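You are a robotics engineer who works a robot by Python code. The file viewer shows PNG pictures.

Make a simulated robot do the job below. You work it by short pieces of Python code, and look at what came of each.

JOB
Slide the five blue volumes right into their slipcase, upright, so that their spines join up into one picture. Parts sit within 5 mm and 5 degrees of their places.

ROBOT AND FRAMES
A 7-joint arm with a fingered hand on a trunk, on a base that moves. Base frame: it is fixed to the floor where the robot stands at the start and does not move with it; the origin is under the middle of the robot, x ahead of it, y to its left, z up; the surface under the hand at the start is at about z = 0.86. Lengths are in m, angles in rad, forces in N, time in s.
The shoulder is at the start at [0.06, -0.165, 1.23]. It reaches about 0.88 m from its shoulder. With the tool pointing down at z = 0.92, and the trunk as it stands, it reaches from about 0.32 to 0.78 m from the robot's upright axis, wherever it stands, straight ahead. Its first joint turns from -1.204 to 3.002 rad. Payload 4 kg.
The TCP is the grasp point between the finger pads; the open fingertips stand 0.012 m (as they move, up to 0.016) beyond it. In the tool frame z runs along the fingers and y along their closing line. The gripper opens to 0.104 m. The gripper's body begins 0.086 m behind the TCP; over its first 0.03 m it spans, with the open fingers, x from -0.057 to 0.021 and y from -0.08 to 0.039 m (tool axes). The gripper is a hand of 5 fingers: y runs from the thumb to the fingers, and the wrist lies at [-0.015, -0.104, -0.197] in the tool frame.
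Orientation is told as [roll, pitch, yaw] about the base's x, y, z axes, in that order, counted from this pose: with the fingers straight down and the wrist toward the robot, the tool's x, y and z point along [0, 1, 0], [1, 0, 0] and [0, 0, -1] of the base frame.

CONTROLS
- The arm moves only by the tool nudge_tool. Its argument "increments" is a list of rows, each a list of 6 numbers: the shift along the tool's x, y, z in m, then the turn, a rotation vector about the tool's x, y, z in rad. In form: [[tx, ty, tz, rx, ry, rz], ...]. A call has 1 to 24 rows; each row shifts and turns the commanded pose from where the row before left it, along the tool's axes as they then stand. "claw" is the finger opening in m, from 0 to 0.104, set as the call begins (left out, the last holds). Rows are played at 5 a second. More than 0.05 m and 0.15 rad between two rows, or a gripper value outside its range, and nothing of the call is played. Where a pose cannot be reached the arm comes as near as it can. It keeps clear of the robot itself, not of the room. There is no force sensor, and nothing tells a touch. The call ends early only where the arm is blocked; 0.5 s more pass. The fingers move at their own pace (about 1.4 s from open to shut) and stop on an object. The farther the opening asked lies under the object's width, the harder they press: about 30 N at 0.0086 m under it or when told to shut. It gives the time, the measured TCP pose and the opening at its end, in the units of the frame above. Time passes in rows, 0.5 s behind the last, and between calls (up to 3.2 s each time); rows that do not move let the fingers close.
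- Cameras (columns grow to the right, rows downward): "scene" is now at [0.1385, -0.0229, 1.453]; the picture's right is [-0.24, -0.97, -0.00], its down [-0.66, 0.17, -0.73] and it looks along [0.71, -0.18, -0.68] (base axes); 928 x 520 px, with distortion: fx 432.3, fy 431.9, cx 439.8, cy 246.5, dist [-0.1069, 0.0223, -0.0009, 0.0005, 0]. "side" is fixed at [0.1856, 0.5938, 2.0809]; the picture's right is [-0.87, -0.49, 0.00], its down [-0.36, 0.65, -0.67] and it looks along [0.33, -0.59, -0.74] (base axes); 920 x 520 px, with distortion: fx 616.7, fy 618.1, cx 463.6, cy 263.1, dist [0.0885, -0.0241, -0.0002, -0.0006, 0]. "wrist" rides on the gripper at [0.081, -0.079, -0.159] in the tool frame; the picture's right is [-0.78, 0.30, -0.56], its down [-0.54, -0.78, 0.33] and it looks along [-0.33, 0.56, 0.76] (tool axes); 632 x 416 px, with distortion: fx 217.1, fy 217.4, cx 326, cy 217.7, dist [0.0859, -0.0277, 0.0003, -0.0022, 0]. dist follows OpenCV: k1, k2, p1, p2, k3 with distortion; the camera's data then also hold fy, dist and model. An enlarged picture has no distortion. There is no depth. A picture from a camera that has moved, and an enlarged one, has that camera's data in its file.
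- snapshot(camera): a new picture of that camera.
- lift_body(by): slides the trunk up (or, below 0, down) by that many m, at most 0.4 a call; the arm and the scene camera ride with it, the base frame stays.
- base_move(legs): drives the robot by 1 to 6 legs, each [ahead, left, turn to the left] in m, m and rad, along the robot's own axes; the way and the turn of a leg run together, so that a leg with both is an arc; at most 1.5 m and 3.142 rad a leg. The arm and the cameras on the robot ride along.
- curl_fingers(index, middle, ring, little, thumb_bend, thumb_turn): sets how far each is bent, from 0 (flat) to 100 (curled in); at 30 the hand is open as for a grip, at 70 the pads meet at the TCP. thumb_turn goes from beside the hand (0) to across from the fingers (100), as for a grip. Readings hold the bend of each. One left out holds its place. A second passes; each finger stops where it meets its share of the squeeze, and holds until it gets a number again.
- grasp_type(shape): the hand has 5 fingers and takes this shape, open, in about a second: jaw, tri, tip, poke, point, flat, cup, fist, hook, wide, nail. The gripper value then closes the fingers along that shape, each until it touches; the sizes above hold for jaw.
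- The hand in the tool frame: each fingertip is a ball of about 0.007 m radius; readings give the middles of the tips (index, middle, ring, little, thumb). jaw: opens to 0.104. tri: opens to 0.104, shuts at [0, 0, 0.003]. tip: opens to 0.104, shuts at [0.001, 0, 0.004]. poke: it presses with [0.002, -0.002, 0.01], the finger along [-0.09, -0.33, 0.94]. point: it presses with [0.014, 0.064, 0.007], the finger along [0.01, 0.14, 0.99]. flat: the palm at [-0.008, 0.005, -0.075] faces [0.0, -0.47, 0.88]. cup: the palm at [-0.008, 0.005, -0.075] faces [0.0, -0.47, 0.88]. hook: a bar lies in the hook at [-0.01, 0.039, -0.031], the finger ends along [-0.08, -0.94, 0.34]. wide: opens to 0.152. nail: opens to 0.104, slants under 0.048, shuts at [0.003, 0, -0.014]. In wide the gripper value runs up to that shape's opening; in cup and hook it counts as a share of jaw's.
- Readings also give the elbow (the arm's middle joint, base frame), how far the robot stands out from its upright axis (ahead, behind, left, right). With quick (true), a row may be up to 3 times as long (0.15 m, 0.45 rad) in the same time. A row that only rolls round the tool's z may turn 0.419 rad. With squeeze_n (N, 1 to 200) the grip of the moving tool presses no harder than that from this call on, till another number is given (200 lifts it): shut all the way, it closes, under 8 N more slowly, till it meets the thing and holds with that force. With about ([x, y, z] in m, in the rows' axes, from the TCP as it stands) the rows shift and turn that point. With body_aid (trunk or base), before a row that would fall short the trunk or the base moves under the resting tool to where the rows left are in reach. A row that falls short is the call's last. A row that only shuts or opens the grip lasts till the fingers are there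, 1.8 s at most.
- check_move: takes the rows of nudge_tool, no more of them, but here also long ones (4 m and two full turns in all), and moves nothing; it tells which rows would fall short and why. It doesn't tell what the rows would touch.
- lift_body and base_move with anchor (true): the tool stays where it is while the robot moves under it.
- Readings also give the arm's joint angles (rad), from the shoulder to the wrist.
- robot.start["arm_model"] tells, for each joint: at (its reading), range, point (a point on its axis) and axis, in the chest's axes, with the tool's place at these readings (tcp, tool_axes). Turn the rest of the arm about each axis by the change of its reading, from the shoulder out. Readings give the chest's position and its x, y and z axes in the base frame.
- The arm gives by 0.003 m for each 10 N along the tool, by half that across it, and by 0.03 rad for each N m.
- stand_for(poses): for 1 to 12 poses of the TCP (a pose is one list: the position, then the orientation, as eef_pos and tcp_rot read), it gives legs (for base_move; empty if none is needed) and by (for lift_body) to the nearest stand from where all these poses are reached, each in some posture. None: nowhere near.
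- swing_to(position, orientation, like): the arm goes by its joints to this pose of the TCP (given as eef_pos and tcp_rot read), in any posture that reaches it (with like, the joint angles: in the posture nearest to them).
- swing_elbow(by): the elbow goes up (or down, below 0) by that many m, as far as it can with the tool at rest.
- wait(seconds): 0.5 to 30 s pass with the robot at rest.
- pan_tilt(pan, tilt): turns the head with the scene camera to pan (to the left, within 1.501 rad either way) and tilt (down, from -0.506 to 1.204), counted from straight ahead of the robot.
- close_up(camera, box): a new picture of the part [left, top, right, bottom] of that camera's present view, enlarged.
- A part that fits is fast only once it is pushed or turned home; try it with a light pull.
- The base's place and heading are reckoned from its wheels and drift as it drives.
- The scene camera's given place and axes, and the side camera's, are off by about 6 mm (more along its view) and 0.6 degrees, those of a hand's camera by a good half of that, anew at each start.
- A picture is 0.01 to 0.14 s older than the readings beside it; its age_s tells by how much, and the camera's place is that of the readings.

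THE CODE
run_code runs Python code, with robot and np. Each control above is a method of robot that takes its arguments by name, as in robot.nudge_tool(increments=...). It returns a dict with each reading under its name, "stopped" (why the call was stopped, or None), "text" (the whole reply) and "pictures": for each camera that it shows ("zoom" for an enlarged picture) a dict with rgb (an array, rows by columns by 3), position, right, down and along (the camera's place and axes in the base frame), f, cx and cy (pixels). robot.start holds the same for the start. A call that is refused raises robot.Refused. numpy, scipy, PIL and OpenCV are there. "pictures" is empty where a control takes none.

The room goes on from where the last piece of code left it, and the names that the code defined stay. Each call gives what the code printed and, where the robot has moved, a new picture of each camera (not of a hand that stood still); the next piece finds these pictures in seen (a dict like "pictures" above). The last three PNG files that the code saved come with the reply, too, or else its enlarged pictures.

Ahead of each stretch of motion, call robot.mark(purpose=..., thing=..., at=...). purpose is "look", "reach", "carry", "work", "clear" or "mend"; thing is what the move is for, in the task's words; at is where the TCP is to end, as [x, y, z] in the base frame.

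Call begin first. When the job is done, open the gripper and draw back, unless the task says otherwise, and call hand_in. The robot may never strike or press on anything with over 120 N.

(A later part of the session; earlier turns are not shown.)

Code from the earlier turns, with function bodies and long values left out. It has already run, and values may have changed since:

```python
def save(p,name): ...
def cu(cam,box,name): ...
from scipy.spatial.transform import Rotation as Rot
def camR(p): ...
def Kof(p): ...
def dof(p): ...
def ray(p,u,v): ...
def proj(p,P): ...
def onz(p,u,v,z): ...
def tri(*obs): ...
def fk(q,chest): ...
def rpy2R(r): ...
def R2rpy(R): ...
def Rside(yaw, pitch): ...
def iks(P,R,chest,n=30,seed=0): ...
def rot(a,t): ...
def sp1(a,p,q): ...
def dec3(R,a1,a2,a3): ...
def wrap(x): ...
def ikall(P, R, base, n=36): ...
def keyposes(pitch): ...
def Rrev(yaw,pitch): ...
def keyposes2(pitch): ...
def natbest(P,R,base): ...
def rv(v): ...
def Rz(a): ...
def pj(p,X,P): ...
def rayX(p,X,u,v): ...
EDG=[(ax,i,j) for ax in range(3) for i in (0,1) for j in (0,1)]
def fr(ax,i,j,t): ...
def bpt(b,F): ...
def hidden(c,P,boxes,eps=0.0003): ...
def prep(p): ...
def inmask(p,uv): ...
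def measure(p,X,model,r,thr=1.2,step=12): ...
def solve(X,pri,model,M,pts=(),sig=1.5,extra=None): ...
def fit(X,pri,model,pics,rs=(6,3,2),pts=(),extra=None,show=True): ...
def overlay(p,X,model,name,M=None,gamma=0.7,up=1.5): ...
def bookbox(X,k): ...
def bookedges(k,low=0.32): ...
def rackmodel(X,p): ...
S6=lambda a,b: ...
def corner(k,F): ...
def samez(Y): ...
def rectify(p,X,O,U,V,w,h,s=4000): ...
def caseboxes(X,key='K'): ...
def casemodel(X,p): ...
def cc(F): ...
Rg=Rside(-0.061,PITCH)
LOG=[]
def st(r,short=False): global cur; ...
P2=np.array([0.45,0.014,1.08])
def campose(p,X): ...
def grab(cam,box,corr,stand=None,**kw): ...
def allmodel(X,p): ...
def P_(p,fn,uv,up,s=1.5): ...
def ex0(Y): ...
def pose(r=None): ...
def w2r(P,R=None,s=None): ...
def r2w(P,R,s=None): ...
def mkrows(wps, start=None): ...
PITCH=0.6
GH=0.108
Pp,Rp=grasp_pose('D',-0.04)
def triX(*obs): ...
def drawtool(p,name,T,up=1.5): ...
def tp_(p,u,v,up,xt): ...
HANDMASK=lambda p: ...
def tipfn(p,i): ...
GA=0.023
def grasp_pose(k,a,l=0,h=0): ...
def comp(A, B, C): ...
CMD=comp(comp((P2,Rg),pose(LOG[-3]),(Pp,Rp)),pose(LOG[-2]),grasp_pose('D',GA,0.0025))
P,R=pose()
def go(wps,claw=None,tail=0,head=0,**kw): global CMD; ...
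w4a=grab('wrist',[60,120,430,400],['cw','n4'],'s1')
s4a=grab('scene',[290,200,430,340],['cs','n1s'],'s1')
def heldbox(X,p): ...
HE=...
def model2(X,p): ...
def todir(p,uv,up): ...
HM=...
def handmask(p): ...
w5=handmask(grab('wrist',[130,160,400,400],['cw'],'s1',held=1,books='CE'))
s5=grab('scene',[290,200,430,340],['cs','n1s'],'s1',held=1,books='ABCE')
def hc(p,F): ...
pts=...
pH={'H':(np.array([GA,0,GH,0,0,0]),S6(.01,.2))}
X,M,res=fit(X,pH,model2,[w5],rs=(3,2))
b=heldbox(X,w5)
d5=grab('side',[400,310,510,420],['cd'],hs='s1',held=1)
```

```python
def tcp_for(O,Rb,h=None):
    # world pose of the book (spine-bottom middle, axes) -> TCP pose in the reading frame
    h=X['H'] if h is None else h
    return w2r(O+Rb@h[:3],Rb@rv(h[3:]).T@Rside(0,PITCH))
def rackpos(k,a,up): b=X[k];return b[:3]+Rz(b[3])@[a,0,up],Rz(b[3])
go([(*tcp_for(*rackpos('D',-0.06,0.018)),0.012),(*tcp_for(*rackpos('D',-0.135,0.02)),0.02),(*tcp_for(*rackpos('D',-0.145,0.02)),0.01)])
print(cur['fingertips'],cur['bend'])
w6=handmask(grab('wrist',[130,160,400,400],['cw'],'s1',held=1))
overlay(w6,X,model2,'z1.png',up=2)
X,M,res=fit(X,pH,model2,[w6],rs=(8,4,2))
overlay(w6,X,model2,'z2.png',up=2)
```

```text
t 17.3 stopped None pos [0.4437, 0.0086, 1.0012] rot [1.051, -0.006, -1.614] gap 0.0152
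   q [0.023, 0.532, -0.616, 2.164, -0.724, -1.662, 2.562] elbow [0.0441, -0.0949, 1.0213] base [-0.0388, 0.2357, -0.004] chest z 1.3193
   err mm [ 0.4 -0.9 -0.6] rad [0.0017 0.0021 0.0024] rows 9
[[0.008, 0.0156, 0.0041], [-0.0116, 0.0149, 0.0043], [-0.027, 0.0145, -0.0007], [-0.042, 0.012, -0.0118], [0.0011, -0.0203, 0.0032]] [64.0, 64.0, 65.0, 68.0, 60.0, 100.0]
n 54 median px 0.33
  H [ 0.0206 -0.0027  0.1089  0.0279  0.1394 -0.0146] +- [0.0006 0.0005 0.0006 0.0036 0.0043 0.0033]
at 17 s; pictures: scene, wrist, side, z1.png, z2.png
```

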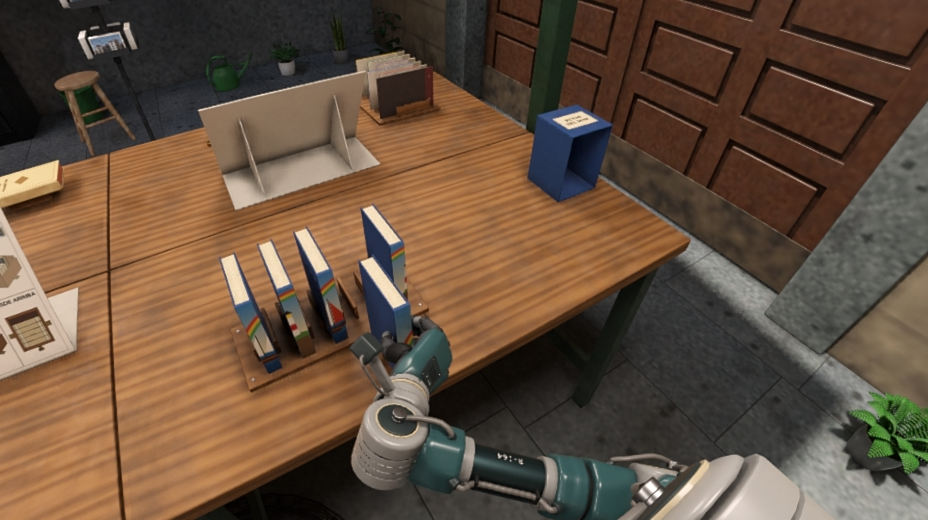

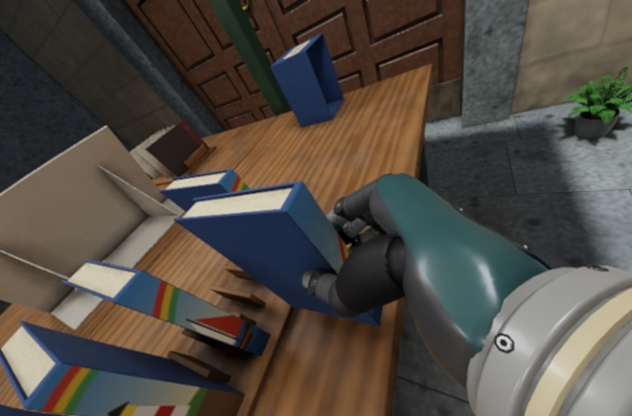

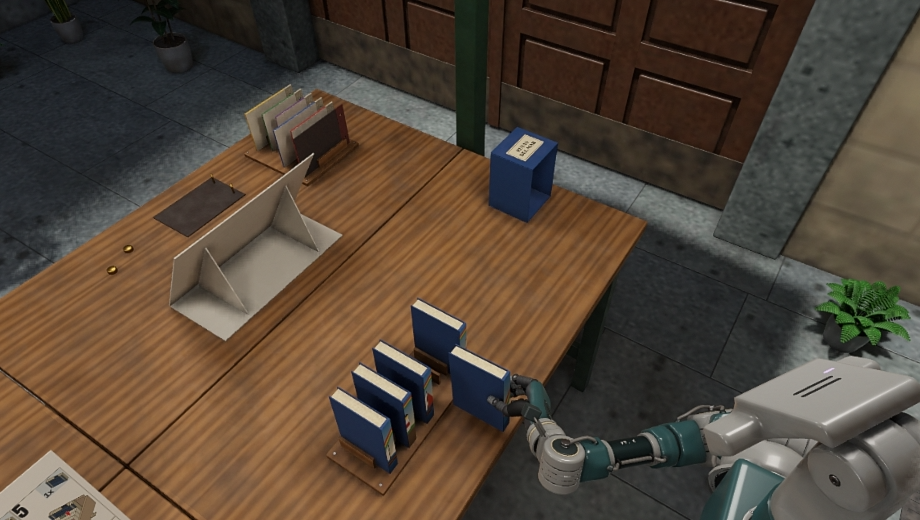

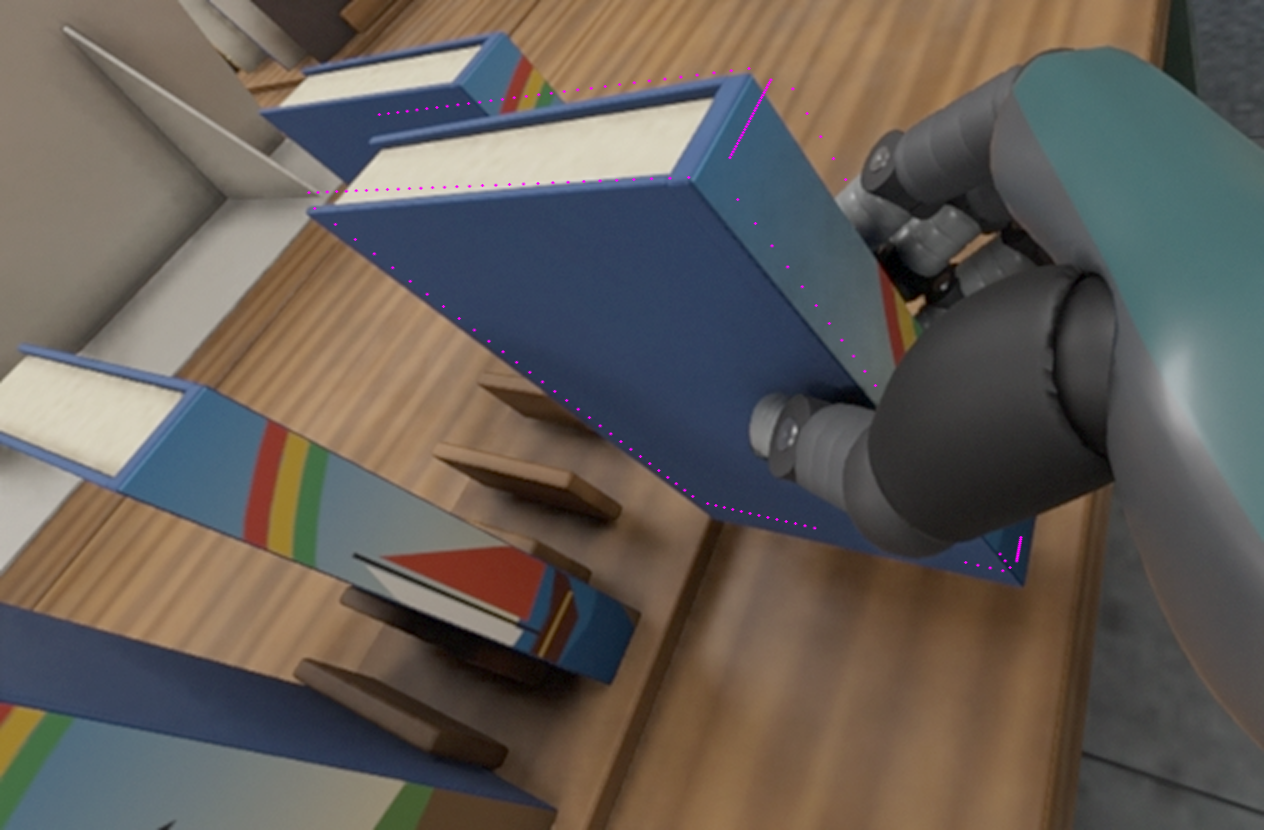

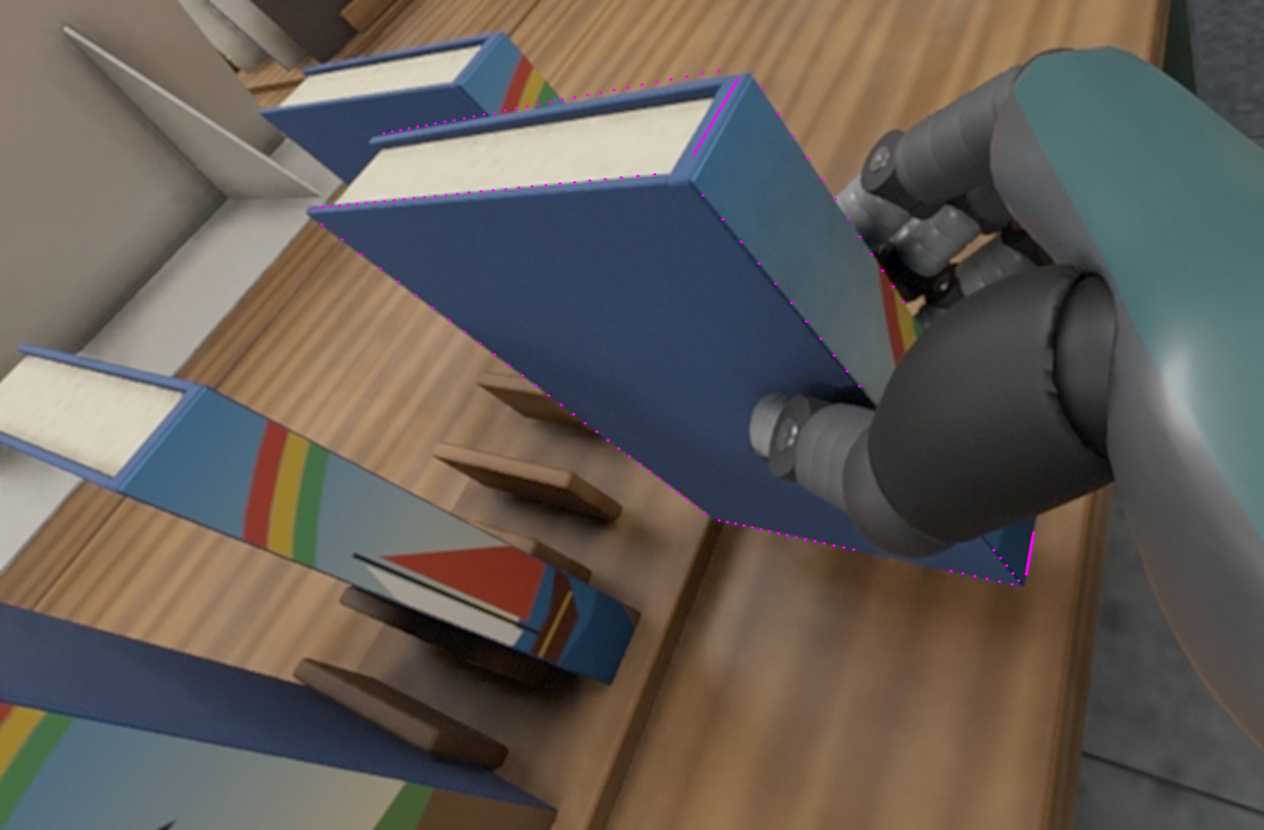

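```python
pts=[P_(w6,hc(w6,F),uv,2) for F,uv in [((1,1,1),(306,212)),((1,0,1),(370,138)),((0,0,1),(752,74)),((0,1,1),(692,183)),((0,1,0),(1023,586)),((1,1,0),(714,520))]]
X,_,_=solve(X,pH,model2,[],pts)
X,M,res=fit(X,pH,model2,[w6],rs=(2.5,2));H6=X['H'].copy()
print(bpt(heldbox(X,w6),np.array([[0,.5,0],[1,.5,0],[1,.5,1]])))
st(robot.wait(seconds=1.0));print(cur['fingertips'],cur['bend'])
w7=handmask(grab('wrist',[130,160,400,400],['cw'],'s1',held=1))
X,M,res=fit(X,pH,model2,[w7],rs=(4,2.5,2));print(X['H']-H6)
overlay(w7,X,model2,'z1.png',up=2)
d7=grab('side',[440,335,560,445],['cd'],hs='s1',held=1);overlay(d7,X,model2,'z2.png')
```

```text
n 55 median px 0.15
  H [ 0.0212 -0.0031  0.1103  0.0223  0.1286 -0.0169] +- [0.0006 0.0005 0.0006 0.0029 0.0034 0.0031]
[[0.4174 0.0194 0.8921]
 [0.5413 0.0121 0.8861]
 [0.55   0.0085 1.0704]]
t 18.3 stopped None pos [0.4447, 0.0093, 1.0007] rot [1.051, -0.006, -1.614] gap 0.0155
   q [0.021, 0.532, -0.616, 2.164, -0.726, -1.66, 2.564] elbow [0.0441, -0.0949, 1.0213] base [-0.0388, 0.2357, -0.004] chest z 1.3204
[[0.0034, 0.0151, 0.0045], [-0.0101, 0.0153, 0.0038], [-0.0268, 0.0148, -0.0006], [-0.042, 0.012, -0.0118], [-0.0011, -0.0185, 0.003]] [64.0, 64.0, 65.0, 68.0, 62.0, 100.0]
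n 18 median px 0.23
  H [ 0.0181  0.0007  0.115   0.0373  0.1065 -0.0022] +- [0.0057 0.0017 0.0014 0.0069 0.0233 0.0266]
[-0.0032  0.0039  0.0047  0.015  -0.0221  0.0146]
at 18 s; pictures: scene, wrist, side, z1.png, z2.png
```

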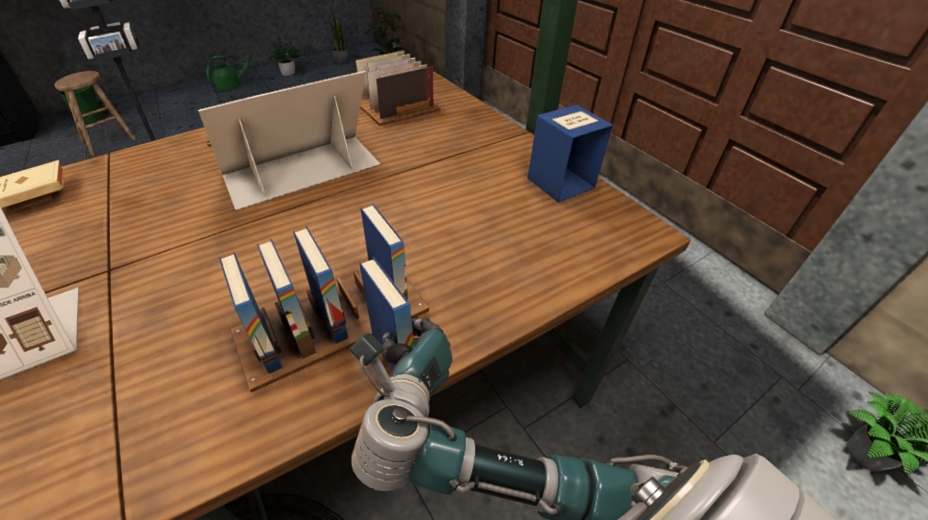

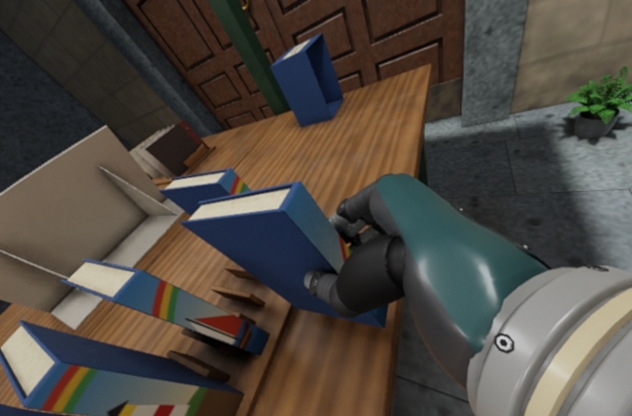

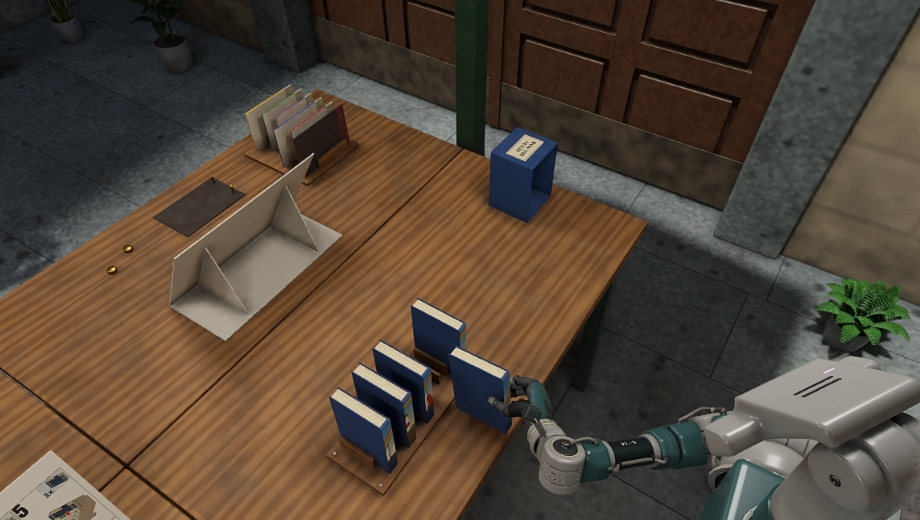

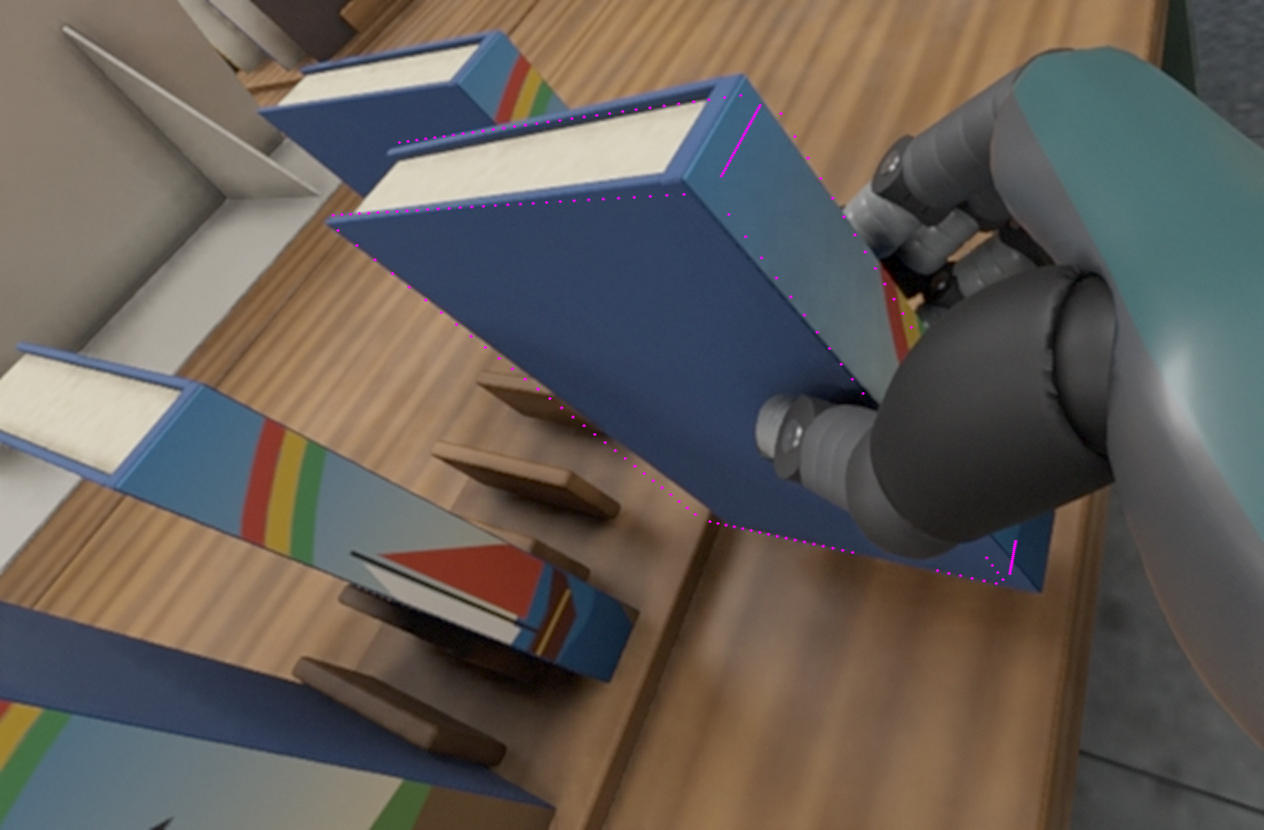

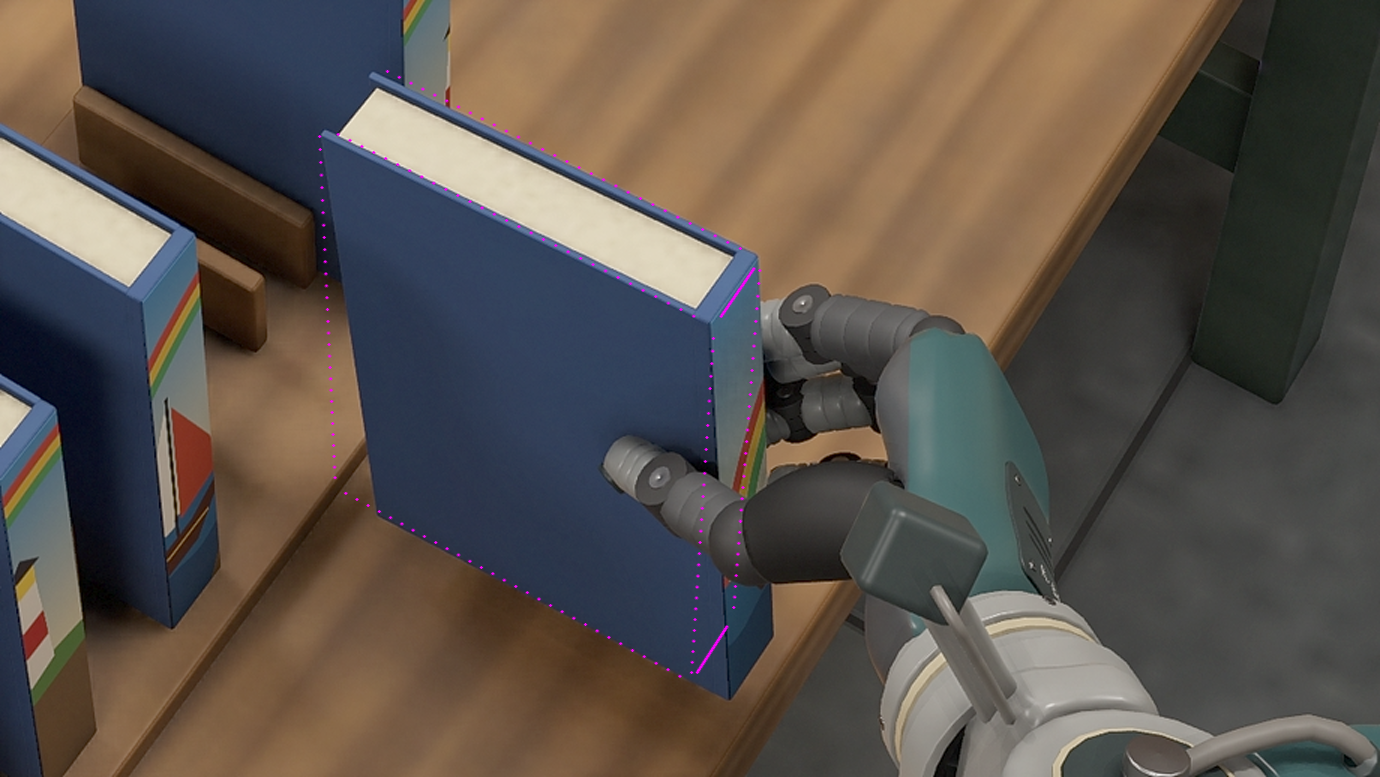

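```python
HC=[(1,1,1),(1,0,1),(0,0,1),(0,1,1),(0,1,0),(1,1,0)]
def manH(p,uvs,up=2):
    global X
    X,_,_=solve(X,pH,model2,[],[P_(p,hc(p,F),uv,up) for F,uv in zip(HC,uvs) if uv])
    X,M,res=fit(X,pH,model2,[p],rs=(2.5,2))
def tips_in_book(r=None):
    r=r or cur;h=X['H'];return np.array(r['fingertips'])@(rv(h[3:]).T@Rside(0,PITCH)).T+h[:3]
manH(w7,[(327,224),(388,152),(743,75),(684,181),(1041,592),(712,517)]);H7=X['H'].copy();print(tips_in_book())
# wide-capture tracker: try a spread of starts, keep the best
def score(p,Y,model):
    M=measure(p,Y,model,2)
    if not M: return 0
    B=model(Y,p)[0];return sum(np.sum(np.exp(-((pj(p,Y,bpt(B[k],F))[0]-m)@nn)**2/1.0)) for _,k,F,m,nn,_ in M)
def trackH(p,dps=(-0.06,-0.03,0,0.03,0.06),show=True):
    global X
    best=[]
    for dp in dps:
        Y=dict(X);Y['H']=X['H']+[0,0,0,0,dp,0]
        try: Y,M,res=fit(Y,{'H':(Y['H'].copy(),S6(.003,.03))},model2,[p],rs=(9,5,3,2),show=False)
        except Exception as e: continue
        best.append((score(p,Y,model2),Y))
    s,Y=max(best,key=lambda b:b[0]);X,M,res=fit(Y,pH,model2,[p],rs=(2,),show=show);print('score',round(s,1),[round(b[0]) for b in best])
robot.mark(purpose='mend',thing='first blue volume',at=list(cur['eef_pos']))
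st(robot.curl_fingers(little=80));print(cur['fingertips'],cur['bend'])
w8=handmask(grab('wrist',[130,160,400,400],['cw'],'s1',held=1))
trackH(w8);print(X['H']-H7);print(tips_in_book())
overlay(w8,X,model2,'z1.png',up=2)
```

```text
n 58 median px 0.2
  H [ 0.024  -0.0018  0.1097  0.0288  0.1718 -0.0228] +- [0.0006 0.0004 0.0005 0.003  0.0034 0.003 ]
[[ 0.0298 -0.0167  0.1114]
 [ 0.0235 -0.0174  0.0994]
 [ 0.0126 -0.0176  0.086 ]
 [-0.004  -0.0154  0.0768]
 [ 0.0259  0.0167  0.1069]]
t 19.1 stopped None pos [0.4447, 0.0093, 1.0008] rot [1.053, -0.007, -1.614] gap 0.0198
   q [0.021, 0.532, -0.616, 2.164, -0.726, -1.66, 2.564] elbow [0.0441, -0.0949, 1.0213] base [-0.0388, 0.2357, -0.004] chest z 1.3204
[[-0.0002, 0.016, 0.0044], [-0.0106, 0.0139, 0.0024], [-0.0261, 0.0126, -0.0015], [-0.0424, 0.0048, -0.0129], [-0.0006, -0.0183, 0.0031]] [63.0, 65.0, 68.0, 72.0, 60.0, 100.0]
n 15 median px 0.03
  H [0.0229 0.0006 0.1104 0.0141 0.1516 0.0173] +- [0.0063 0.0061 0.0039 0.012  0.0307 0.0425]
score 13.9 [11, 10, 14, 13, 7]
[-0.0011  0.0024  0.0007 -0.0147 -0.0201  0.0402]
[[ 0.0264 -0.0155  0.1085]
 [ 0.0202 -0.0134  0.1   ]
 [ 0.01   -0.012   0.0877]
 [-0.0072 -0.004   0.0778]
 [ 0.0257  0.0189  0.1083]]
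at 19 s; pictures: scene, wrist, side, z1.png
```

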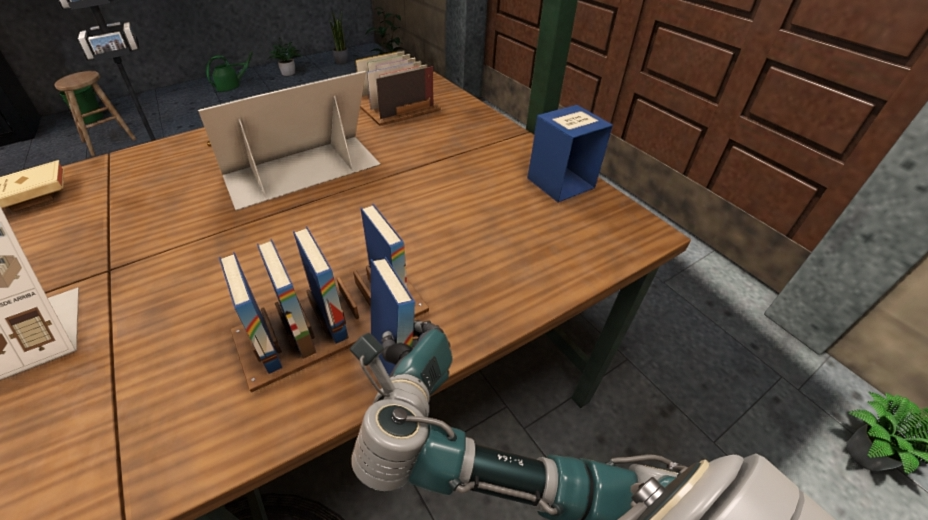

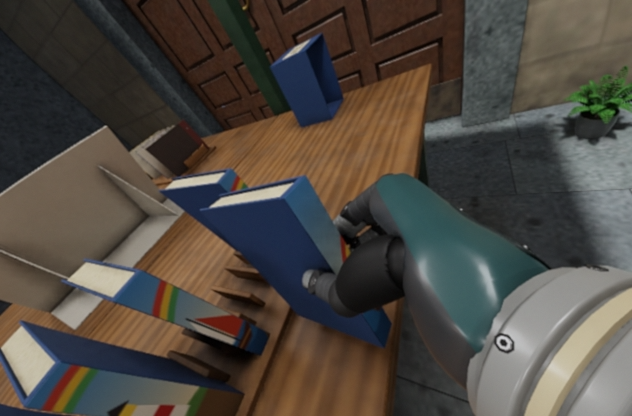

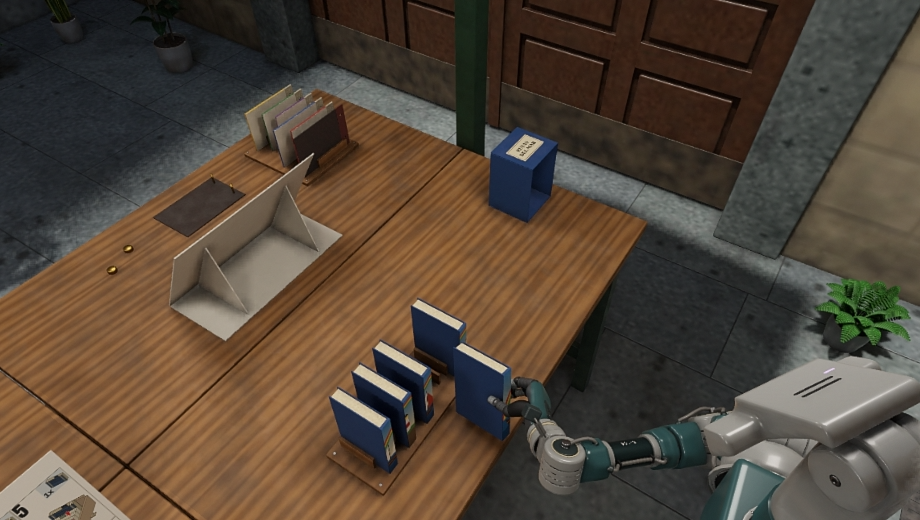

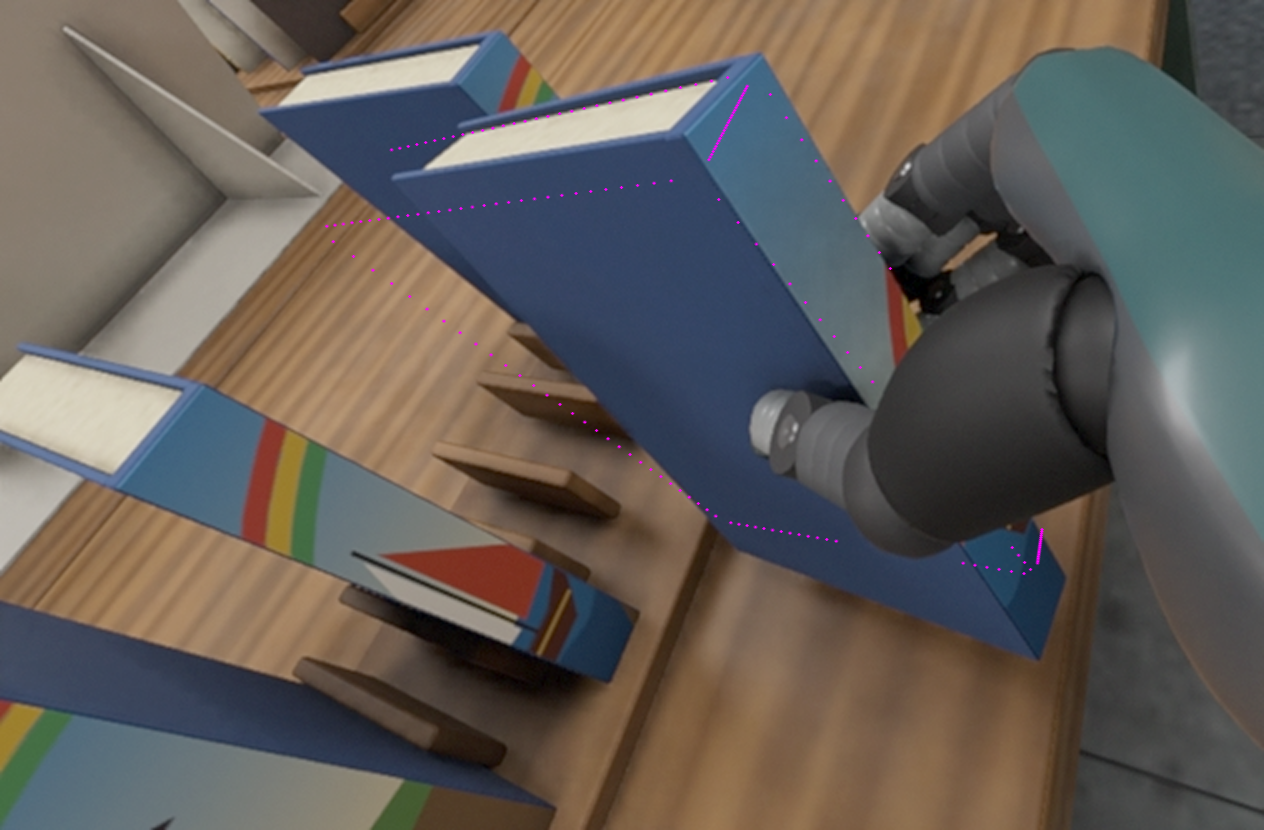

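```python
manH(w8,[(391,177),(458,124),(761,54),(684,134),(1040,661),(738,550)]);print(X['H']-H7);print(tips_in_book())
b=heldbox(X,w8);print(bpt(b,np.array([[0,0,0],[0,1,0],[1,0,0],[1,1,0],[1,0,1],[0,0,1.]])));print(Rot.from_matrix(Rz(-X['D'][3])@b[0]).as_rotvec())
d8=grab('side',[430,330,560,455],['cd'],hs='s1',held=1);overlay(d8,X,model2,'z2.png')
print('edge',[ (lambda o,d:(o+d*(0.8617-o[2])/d[2]).round(3))(*rayX(w8,X,u/2,v/2)) for u,v in [(1062,700),(1045,820),(1160,30)]])
```

```text
n 49 median px 0.23
  H [ 0.0247 -0.0019  0.1106  0.1711  0.2253 -0.132 ] +- [0.001  0.0007 0.0007 0.0047 0.0063 0.0038]
[ 0.0008 -0.0001  0.0009  0.1422  0.0535 -0.1092]
[[ 0.0305 -0.0174  0.1117]
 [ 0.0248 -0.0177  0.1026]
 [ 0.0155 -0.0198  0.0896]
 [-0.0017 -0.016   0.0776]
 [ 0.0254  0.0159  0.1055]]
[[ 0.405   0.0271  0.895 ]
 [ 0.4094  0.0516  0.899 ]
 [ 0.5263  0.008   0.8761]
 [ 0.5307  0.0324  0.8801]
 [ 0.549  -0.0255  1.0561]
 [ 0.4277 -0.0064  1.075 ]]
[ 0.1679  0.1443 -0.109 ]
edge [array([0.41 , 0.054, 0.862]), array([0.412, 0.085, 0.862]), array([ 0.387, -0.265,  0.862])]
at 19 s; pictures: z2.png
```

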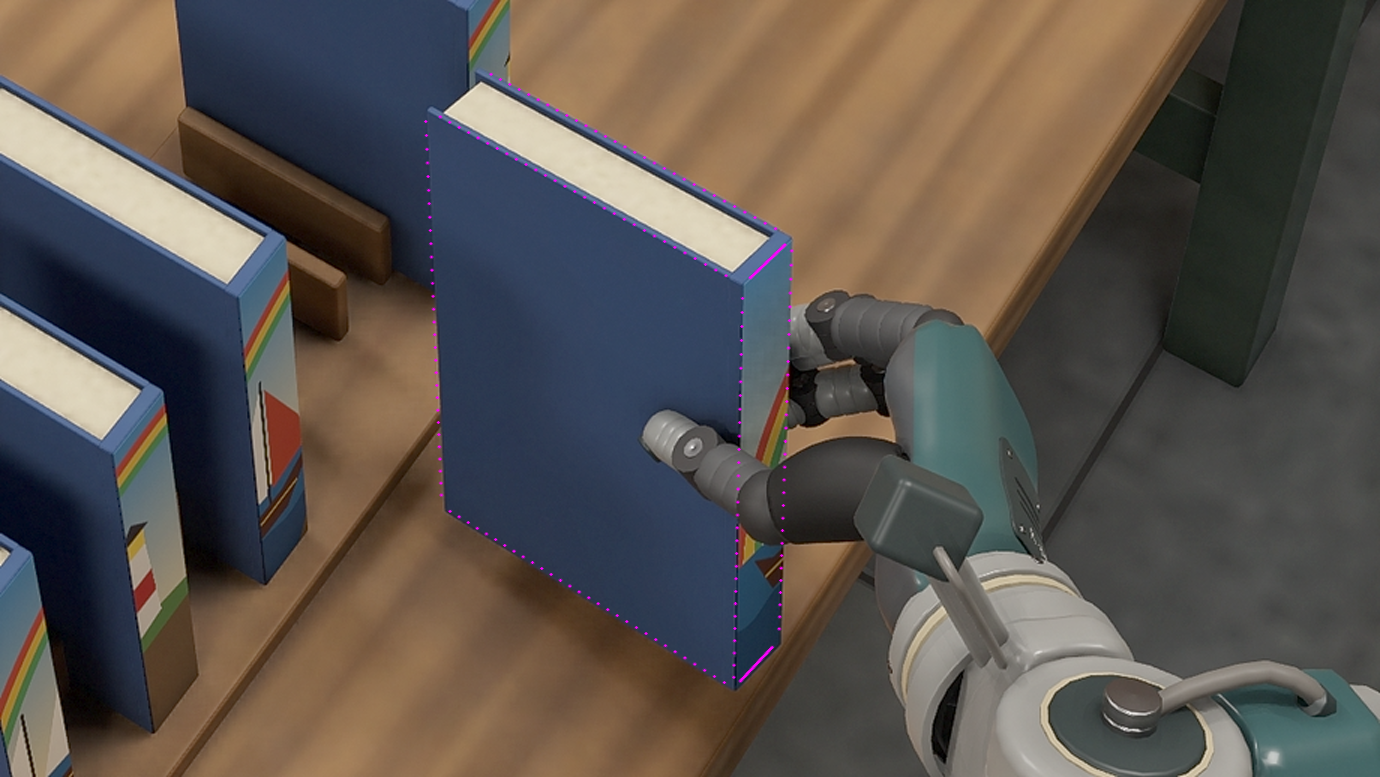

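```python
def natbest2(P,R,base):
    S=[s for s in ikall(P,R,base,n=36) if s[1][5]<0.1 and -2.3<s[1][2]<1.8 and abs(s[1][4])<1.8 and s[1][0]<2.0 and s[2][1]<base[1]-0.17]
    return max(S,key=lambda s:s[0]) if S else None
for cz in [1.32,1.40]:
 for pitch,z in [(1.25,1.045),(0.9,0.935)]:
  print('cz',cz,'pitch',pitch)
  R=Rside(-0.07,pitch)
  xs=np.arange(0.45,0.76,0.05)
  print('      ',xs)
  for y in np.arange(-0.1,-0.61,-0.1):
    row=[]
    for x in xs:
        s=natbest2(np.array([x,y,z]),R,(0,0,0,cz)); row.append(round(s[0],2) if s else -1)
    s=natbest2(np.array([0.6,y,z]),R,(0,0,0,cz))
    print('%5.2f'%y,np.array(row),s[1].round(2) if s else '')
```

```text
cz 1.32 pitch 1.25
       [0.45 0.5  0.55 0.6  0.65 0.7  0.75]
-0.10 [ 0.15 -1.   -1.    0.12  0.24  0.38 -1.  ] [ 1.5   0.36 -1.75  1.51  1.03 -1.89  2.87]
-0.20 [-1.   -1.    0.12  0.19  0.31  0.44  0.51] [ 1.62  0.59 -1.92  1.62  1.07 -1.73  2.82]
-0.30 [0.12 0.19 0.25 0.36 0.42 0.53 0.6 ] [ 1.59  0.82 -1.88  1.64  0.95 -1.65  2.64]
-0.40 [0.36 0.42 0.43 0.5  0.6  0.64 0.61] [ 1.72  0.97 -2.07  1.57  0.97 -1.44  2.5 ]
-0.50 [ 0.54  0.55  0.57  0.63  0.71  0.78 -1.  ] [ 1.63  1.1  -1.94  1.41  0.91 -1.32  2.26]
-0.60 [ 0.8   0.71  0.78  0.82  0.8  -1.   -1.  ] [ 1.48  1.14 -1.75  1.13  0.92 -1.17  1.98]
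cz 1.32 pitch 0.9
       [0.45 0.5  0.55 0.6  0.65 0.7  0.75]
-0.10 [ 0.14  0.25  0.23  0.2   0.27  0.39 -1.  ] [ 0.5   0.13 -0.75  1.51 -0.49 -1.81  2.4 ]
-0.20 [0.41 0.4  0.38 0.46 0.48 0.52 0.55] [ 0.29  0.06 -0.3   1.63 -0.69 -1.54  2.06]
-0.30 [0.38 0.52 0.56 0.55 0.59 0.63 0.69] [ 0.26  0.25 -0.19  1.65 -0.5  -1.46  2.01]
-0.40 [0.45 0.59 0.69 0.69 0.75 0.81 0.78] [ 0.25  0.29  0.06  1.59 -0.41 -1.27  1.83]
-0.50 [0.62 0.75 0.85 0.86 0.92 0.91 0.47] [ 0.26  0.55  0.03  1.43 -0.17 -1.15  1.87]
-0.60 [ 0.87  1.    1.03  1.07  0.87  0.46 -1.  ] [ 0.35  0.78 -0.1   1.16  0.06 -0.94  1.89]
cz 1.4 pitch 1.25
       [0.45 0.5  0.55 0.6  0.65 0.7  0.75]
-0.10 [ 0.18  0.06  0.02  0.13  0.27  0.41 -1.  ] [ 1.24  0.34 -1.61  1.4   0.78 -1.87  2.82]
-0.20 [0.05 0.02 0.15 0.21 0.34 0.46 0.5 ] [ 1.34  0.58 -1.75  1.52  0.84 -1.72  2.79]
-0.30 [0.17 0.23 0.26 0.38 0.43 0.57 0.55] [ 1.27  0.79 -1.66  1.55  0.74 -1.63  2.62]
-0.40 [0.36 0.41 0.47 0.5  0.61 0.7  0.36] [ 1.15  0.95 -1.48  1.48  0.66 -1.5   2.41]
-0.50 [ 0.61  0.61  0.66  0.73  0.78  0.64 -1.  ] [ 1.21  1.05 -1.57  1.31  0.73 -1.28  2.26]
-0.60 [ 0.85  0.85  0.87  0.91  0.64 -1.   -1.  ] [ 1.1   1.06 -1.37  1.02  0.74 -1.1   1.98]
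cz 1.4 pitch 0.9
       [0.45 0.5  0.55 0.6  0.65 0.7  0.75]
-0.10 [ 0.34  0.34  0.35  0.39  0.34 -1.   -1.  ] [ 0.43  0.08 -0.74  1.29 -0.55 -1.61  2.52]
-0.20 [0.52 0.49 0.51 0.54 0.55 0.52 0.38] [ 0.29  0.14 -0.42  1.42 -0.63 -1.43  2.3 ]
-0.30 [0.6  0.64 0.68 0.68 0.67 0.65 0.51] [ 0.26  0.33 -0.35  1.45 -0.47 -1.32  2.26]
-0.40 [0.67 0.8  0.83 0.8  0.81 0.74 0.3 ] [ 0.25  0.48 -0.26  1.38 -0.33 -1.17  2.21]
-0.50 [ 0.82  0.95  0.94  0.91  0.89  0.56 -1.  ] [ 0.27  0.51 -0.03  1.21 -0.26 -0.95  2.01]
-0.60 [ 0.95  1.06  1.06  0.86  0.51 -1.   -1.  ] [ 0.43  0.77 -0.38  0.9   0.02 -0.73  2.13]
at 19 s; pictures: none, as the robot has not moved
```

```python
Hp=X['H']+[0,0,0.0005,0,0.02,0]
w1=tcp_for(np.array([0.417,0.018,0.875]),Rz(-0.06),Hp);w2=tcp_for(np.array([0.417,0.018,0.8625]),Rz(-0.06),Hp)
robot.mark(purpose='mend',thing='first blue volume',at=list(w2[0]))
print(CMD[0],w1[0],w2[0])
go([(*w1,0.008),(*w2,0.0065)])
print(cur['fingertips'],cur['bend'])
w9=handmask(grab('wrist',[130,140,400,380],['cw'],'s1',held=1))
d9=grab('side',[430,330,560,455],['cd'],hs='s1',held=1)
overlay(w9,X,model2,'z1.png',up=2);overlay(d9,X,model2,'z2.png')
```

```text
[0.4433 0.0095 1.0018] [0.4417 0.0103 0.9861] [0.4417 0.0103 0.9736]
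t 20.6 stopped None pos [0.4424, 0.0107, 0.9732] rot [1.203, -0.187, -1.522] gap 0.0198
   q [-0.045, 0.595, -0.717, 2.018, -0.998, -1.485, 2.758] elbow [0.02, -0.1109, 1.0332] base [-0.0388, 0.2357, -0.004] chest z 1.3204
   err mm [ 0.7  0.4 -0.4] rad [-0.002   0.0036 -0.0029] rows 5
[[-0.0002, 0.016, 0.0044], [-0.0106, 0.0139, 0.0024], [-0.0261, 0.0126, -0.0015], [-0.0418, 0.0059, -0.0133], [-0.0006, -0.0183, 0.0031]] [63.0, 65.0, 67.0, 71.0, 61.0, 100.0]
at 21 s; pictures: scene, wrist, side, z1.png, z2.png
```

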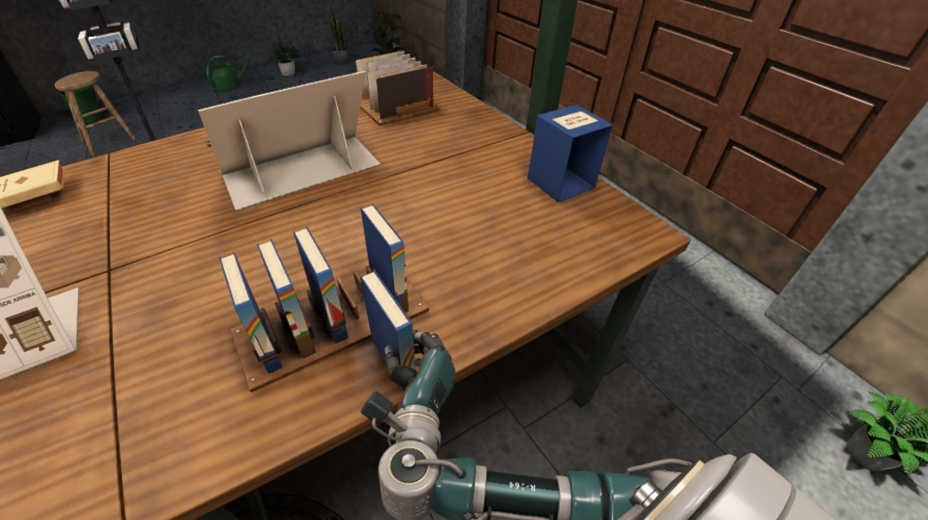

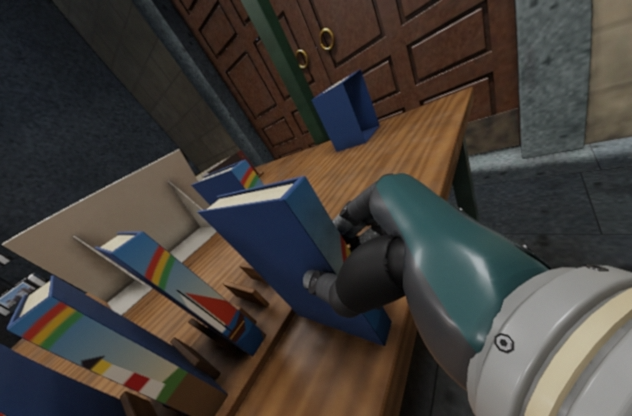

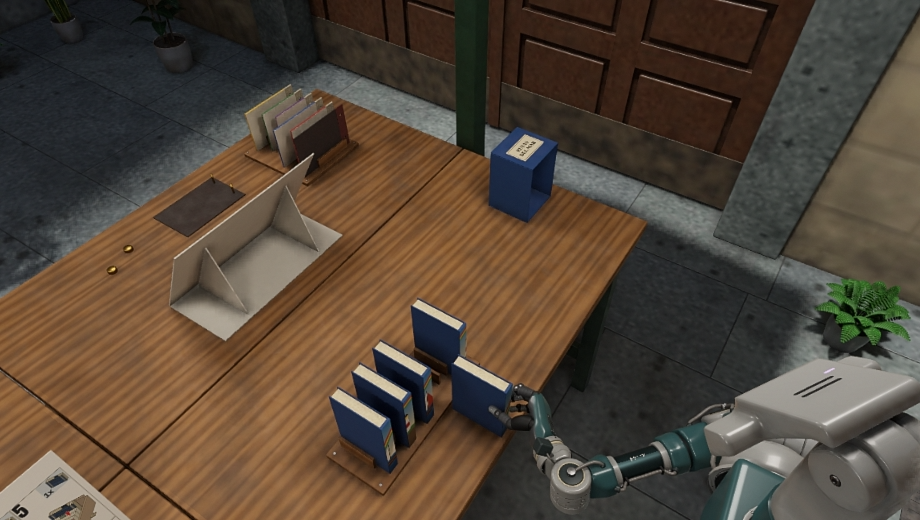

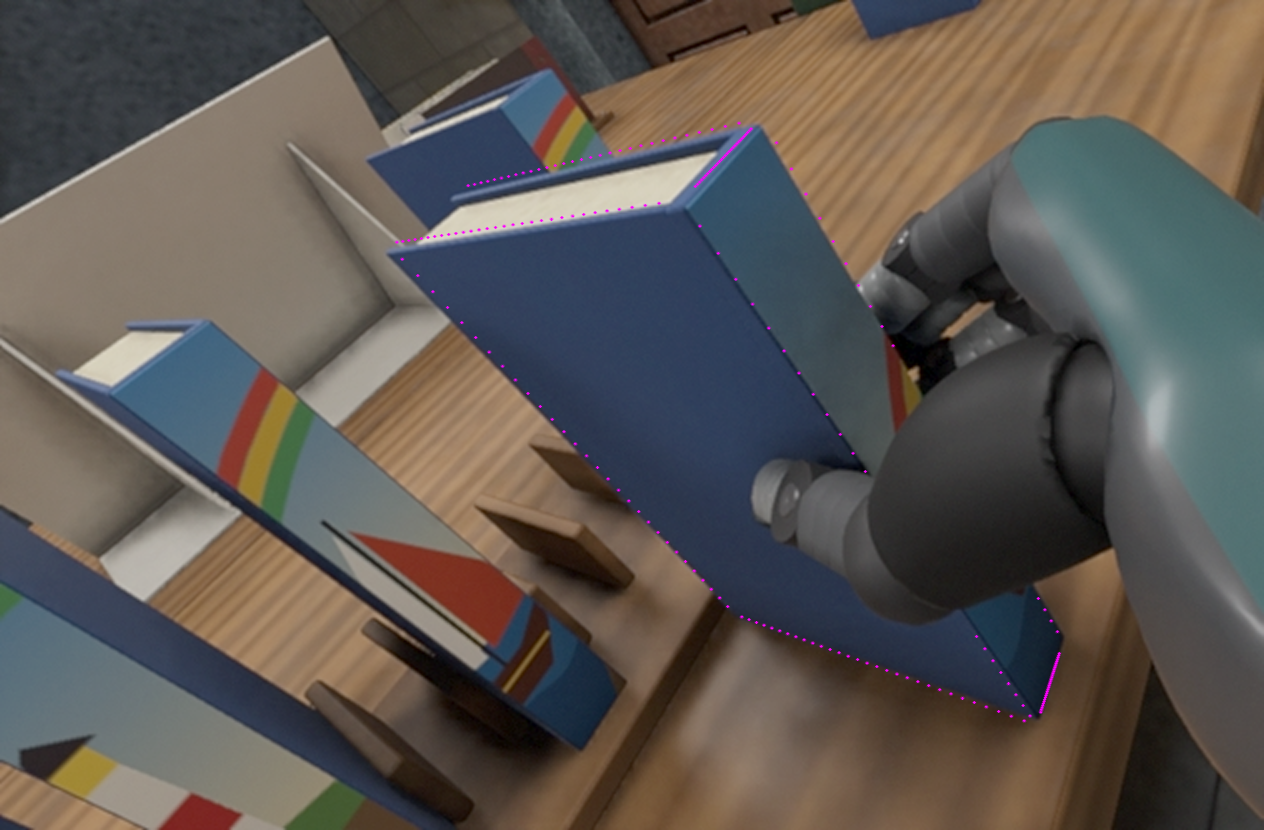

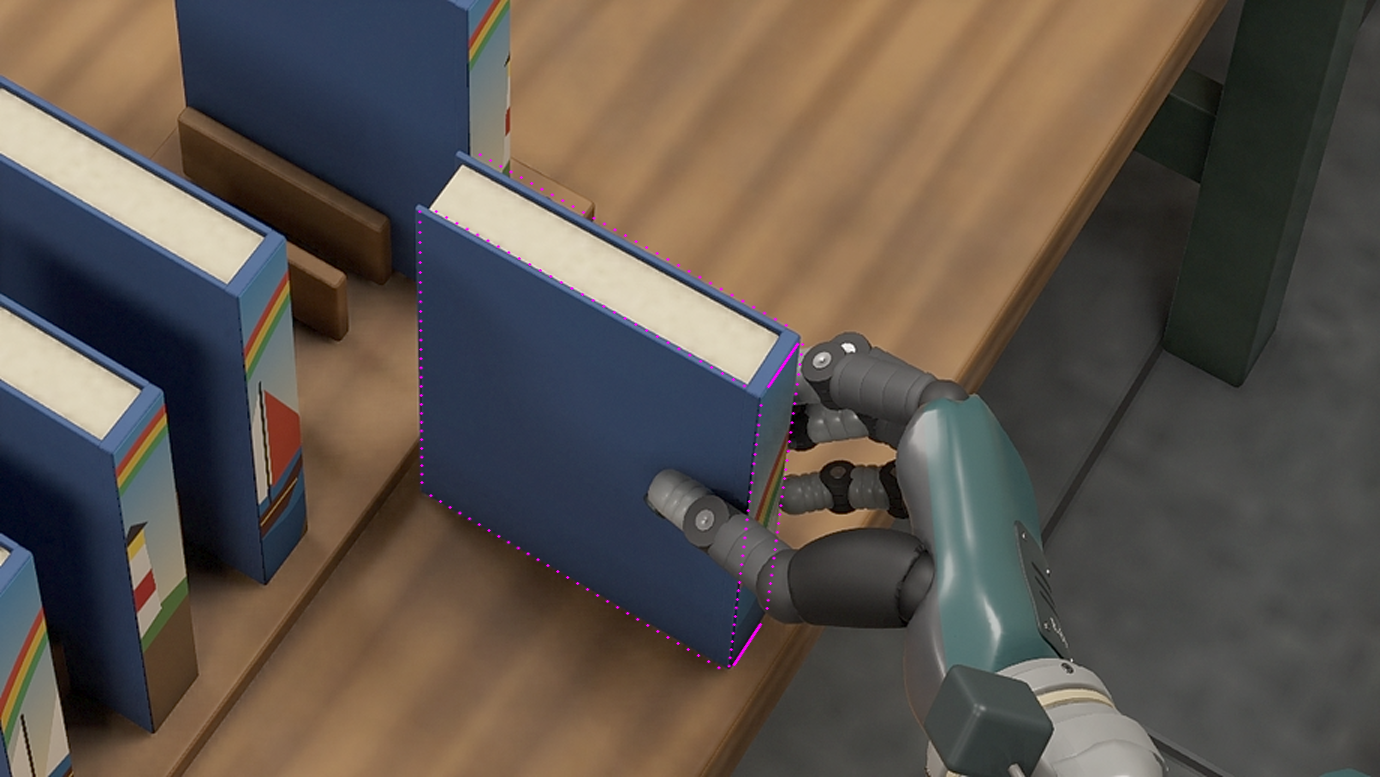

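```python
H8=X['H'].copy()
manH(w9,[(386,255),(452,198),(762,126),(686,210),(1039,718),(733,611)]);print(X['H']-H8)
def report(p):
    b=heldbox(X,p);print('bottom',bpt(b,np.array([[0,0,0],[0,1,0],[1,0,0],[1,1,0.]])).round(4).tolist(),'rpy',Rot.from_matrix(b[0]).as_euler('xyz'))
report(w9)
s9=grab('scene',[340,255,470,385],['cs','n1s'],'s1',held=1)
overlay(s9,X,model2,'z1.png')
```

```text
n 51 median px 0.17
  H [ 0.0247 -0.0019  0.1121  0.1602  0.2205 -0.1176] +- [0.0008 0.0005 0.0006 0.0037 0.0045 0.0035]
[-0.0001  0.      0.0015 -0.0108 -0.0048  0.0145]
bottom [[0.4194, 0.0039, 0.8608], [0.4206, 0.029, 0.8604], [0.5435, -0.002, 0.8634], [0.5447, 0.0231, 0.863]] rpy [-0.0134 -0.0207 -0.0474]
at 21 s; pictures: z1.png
```

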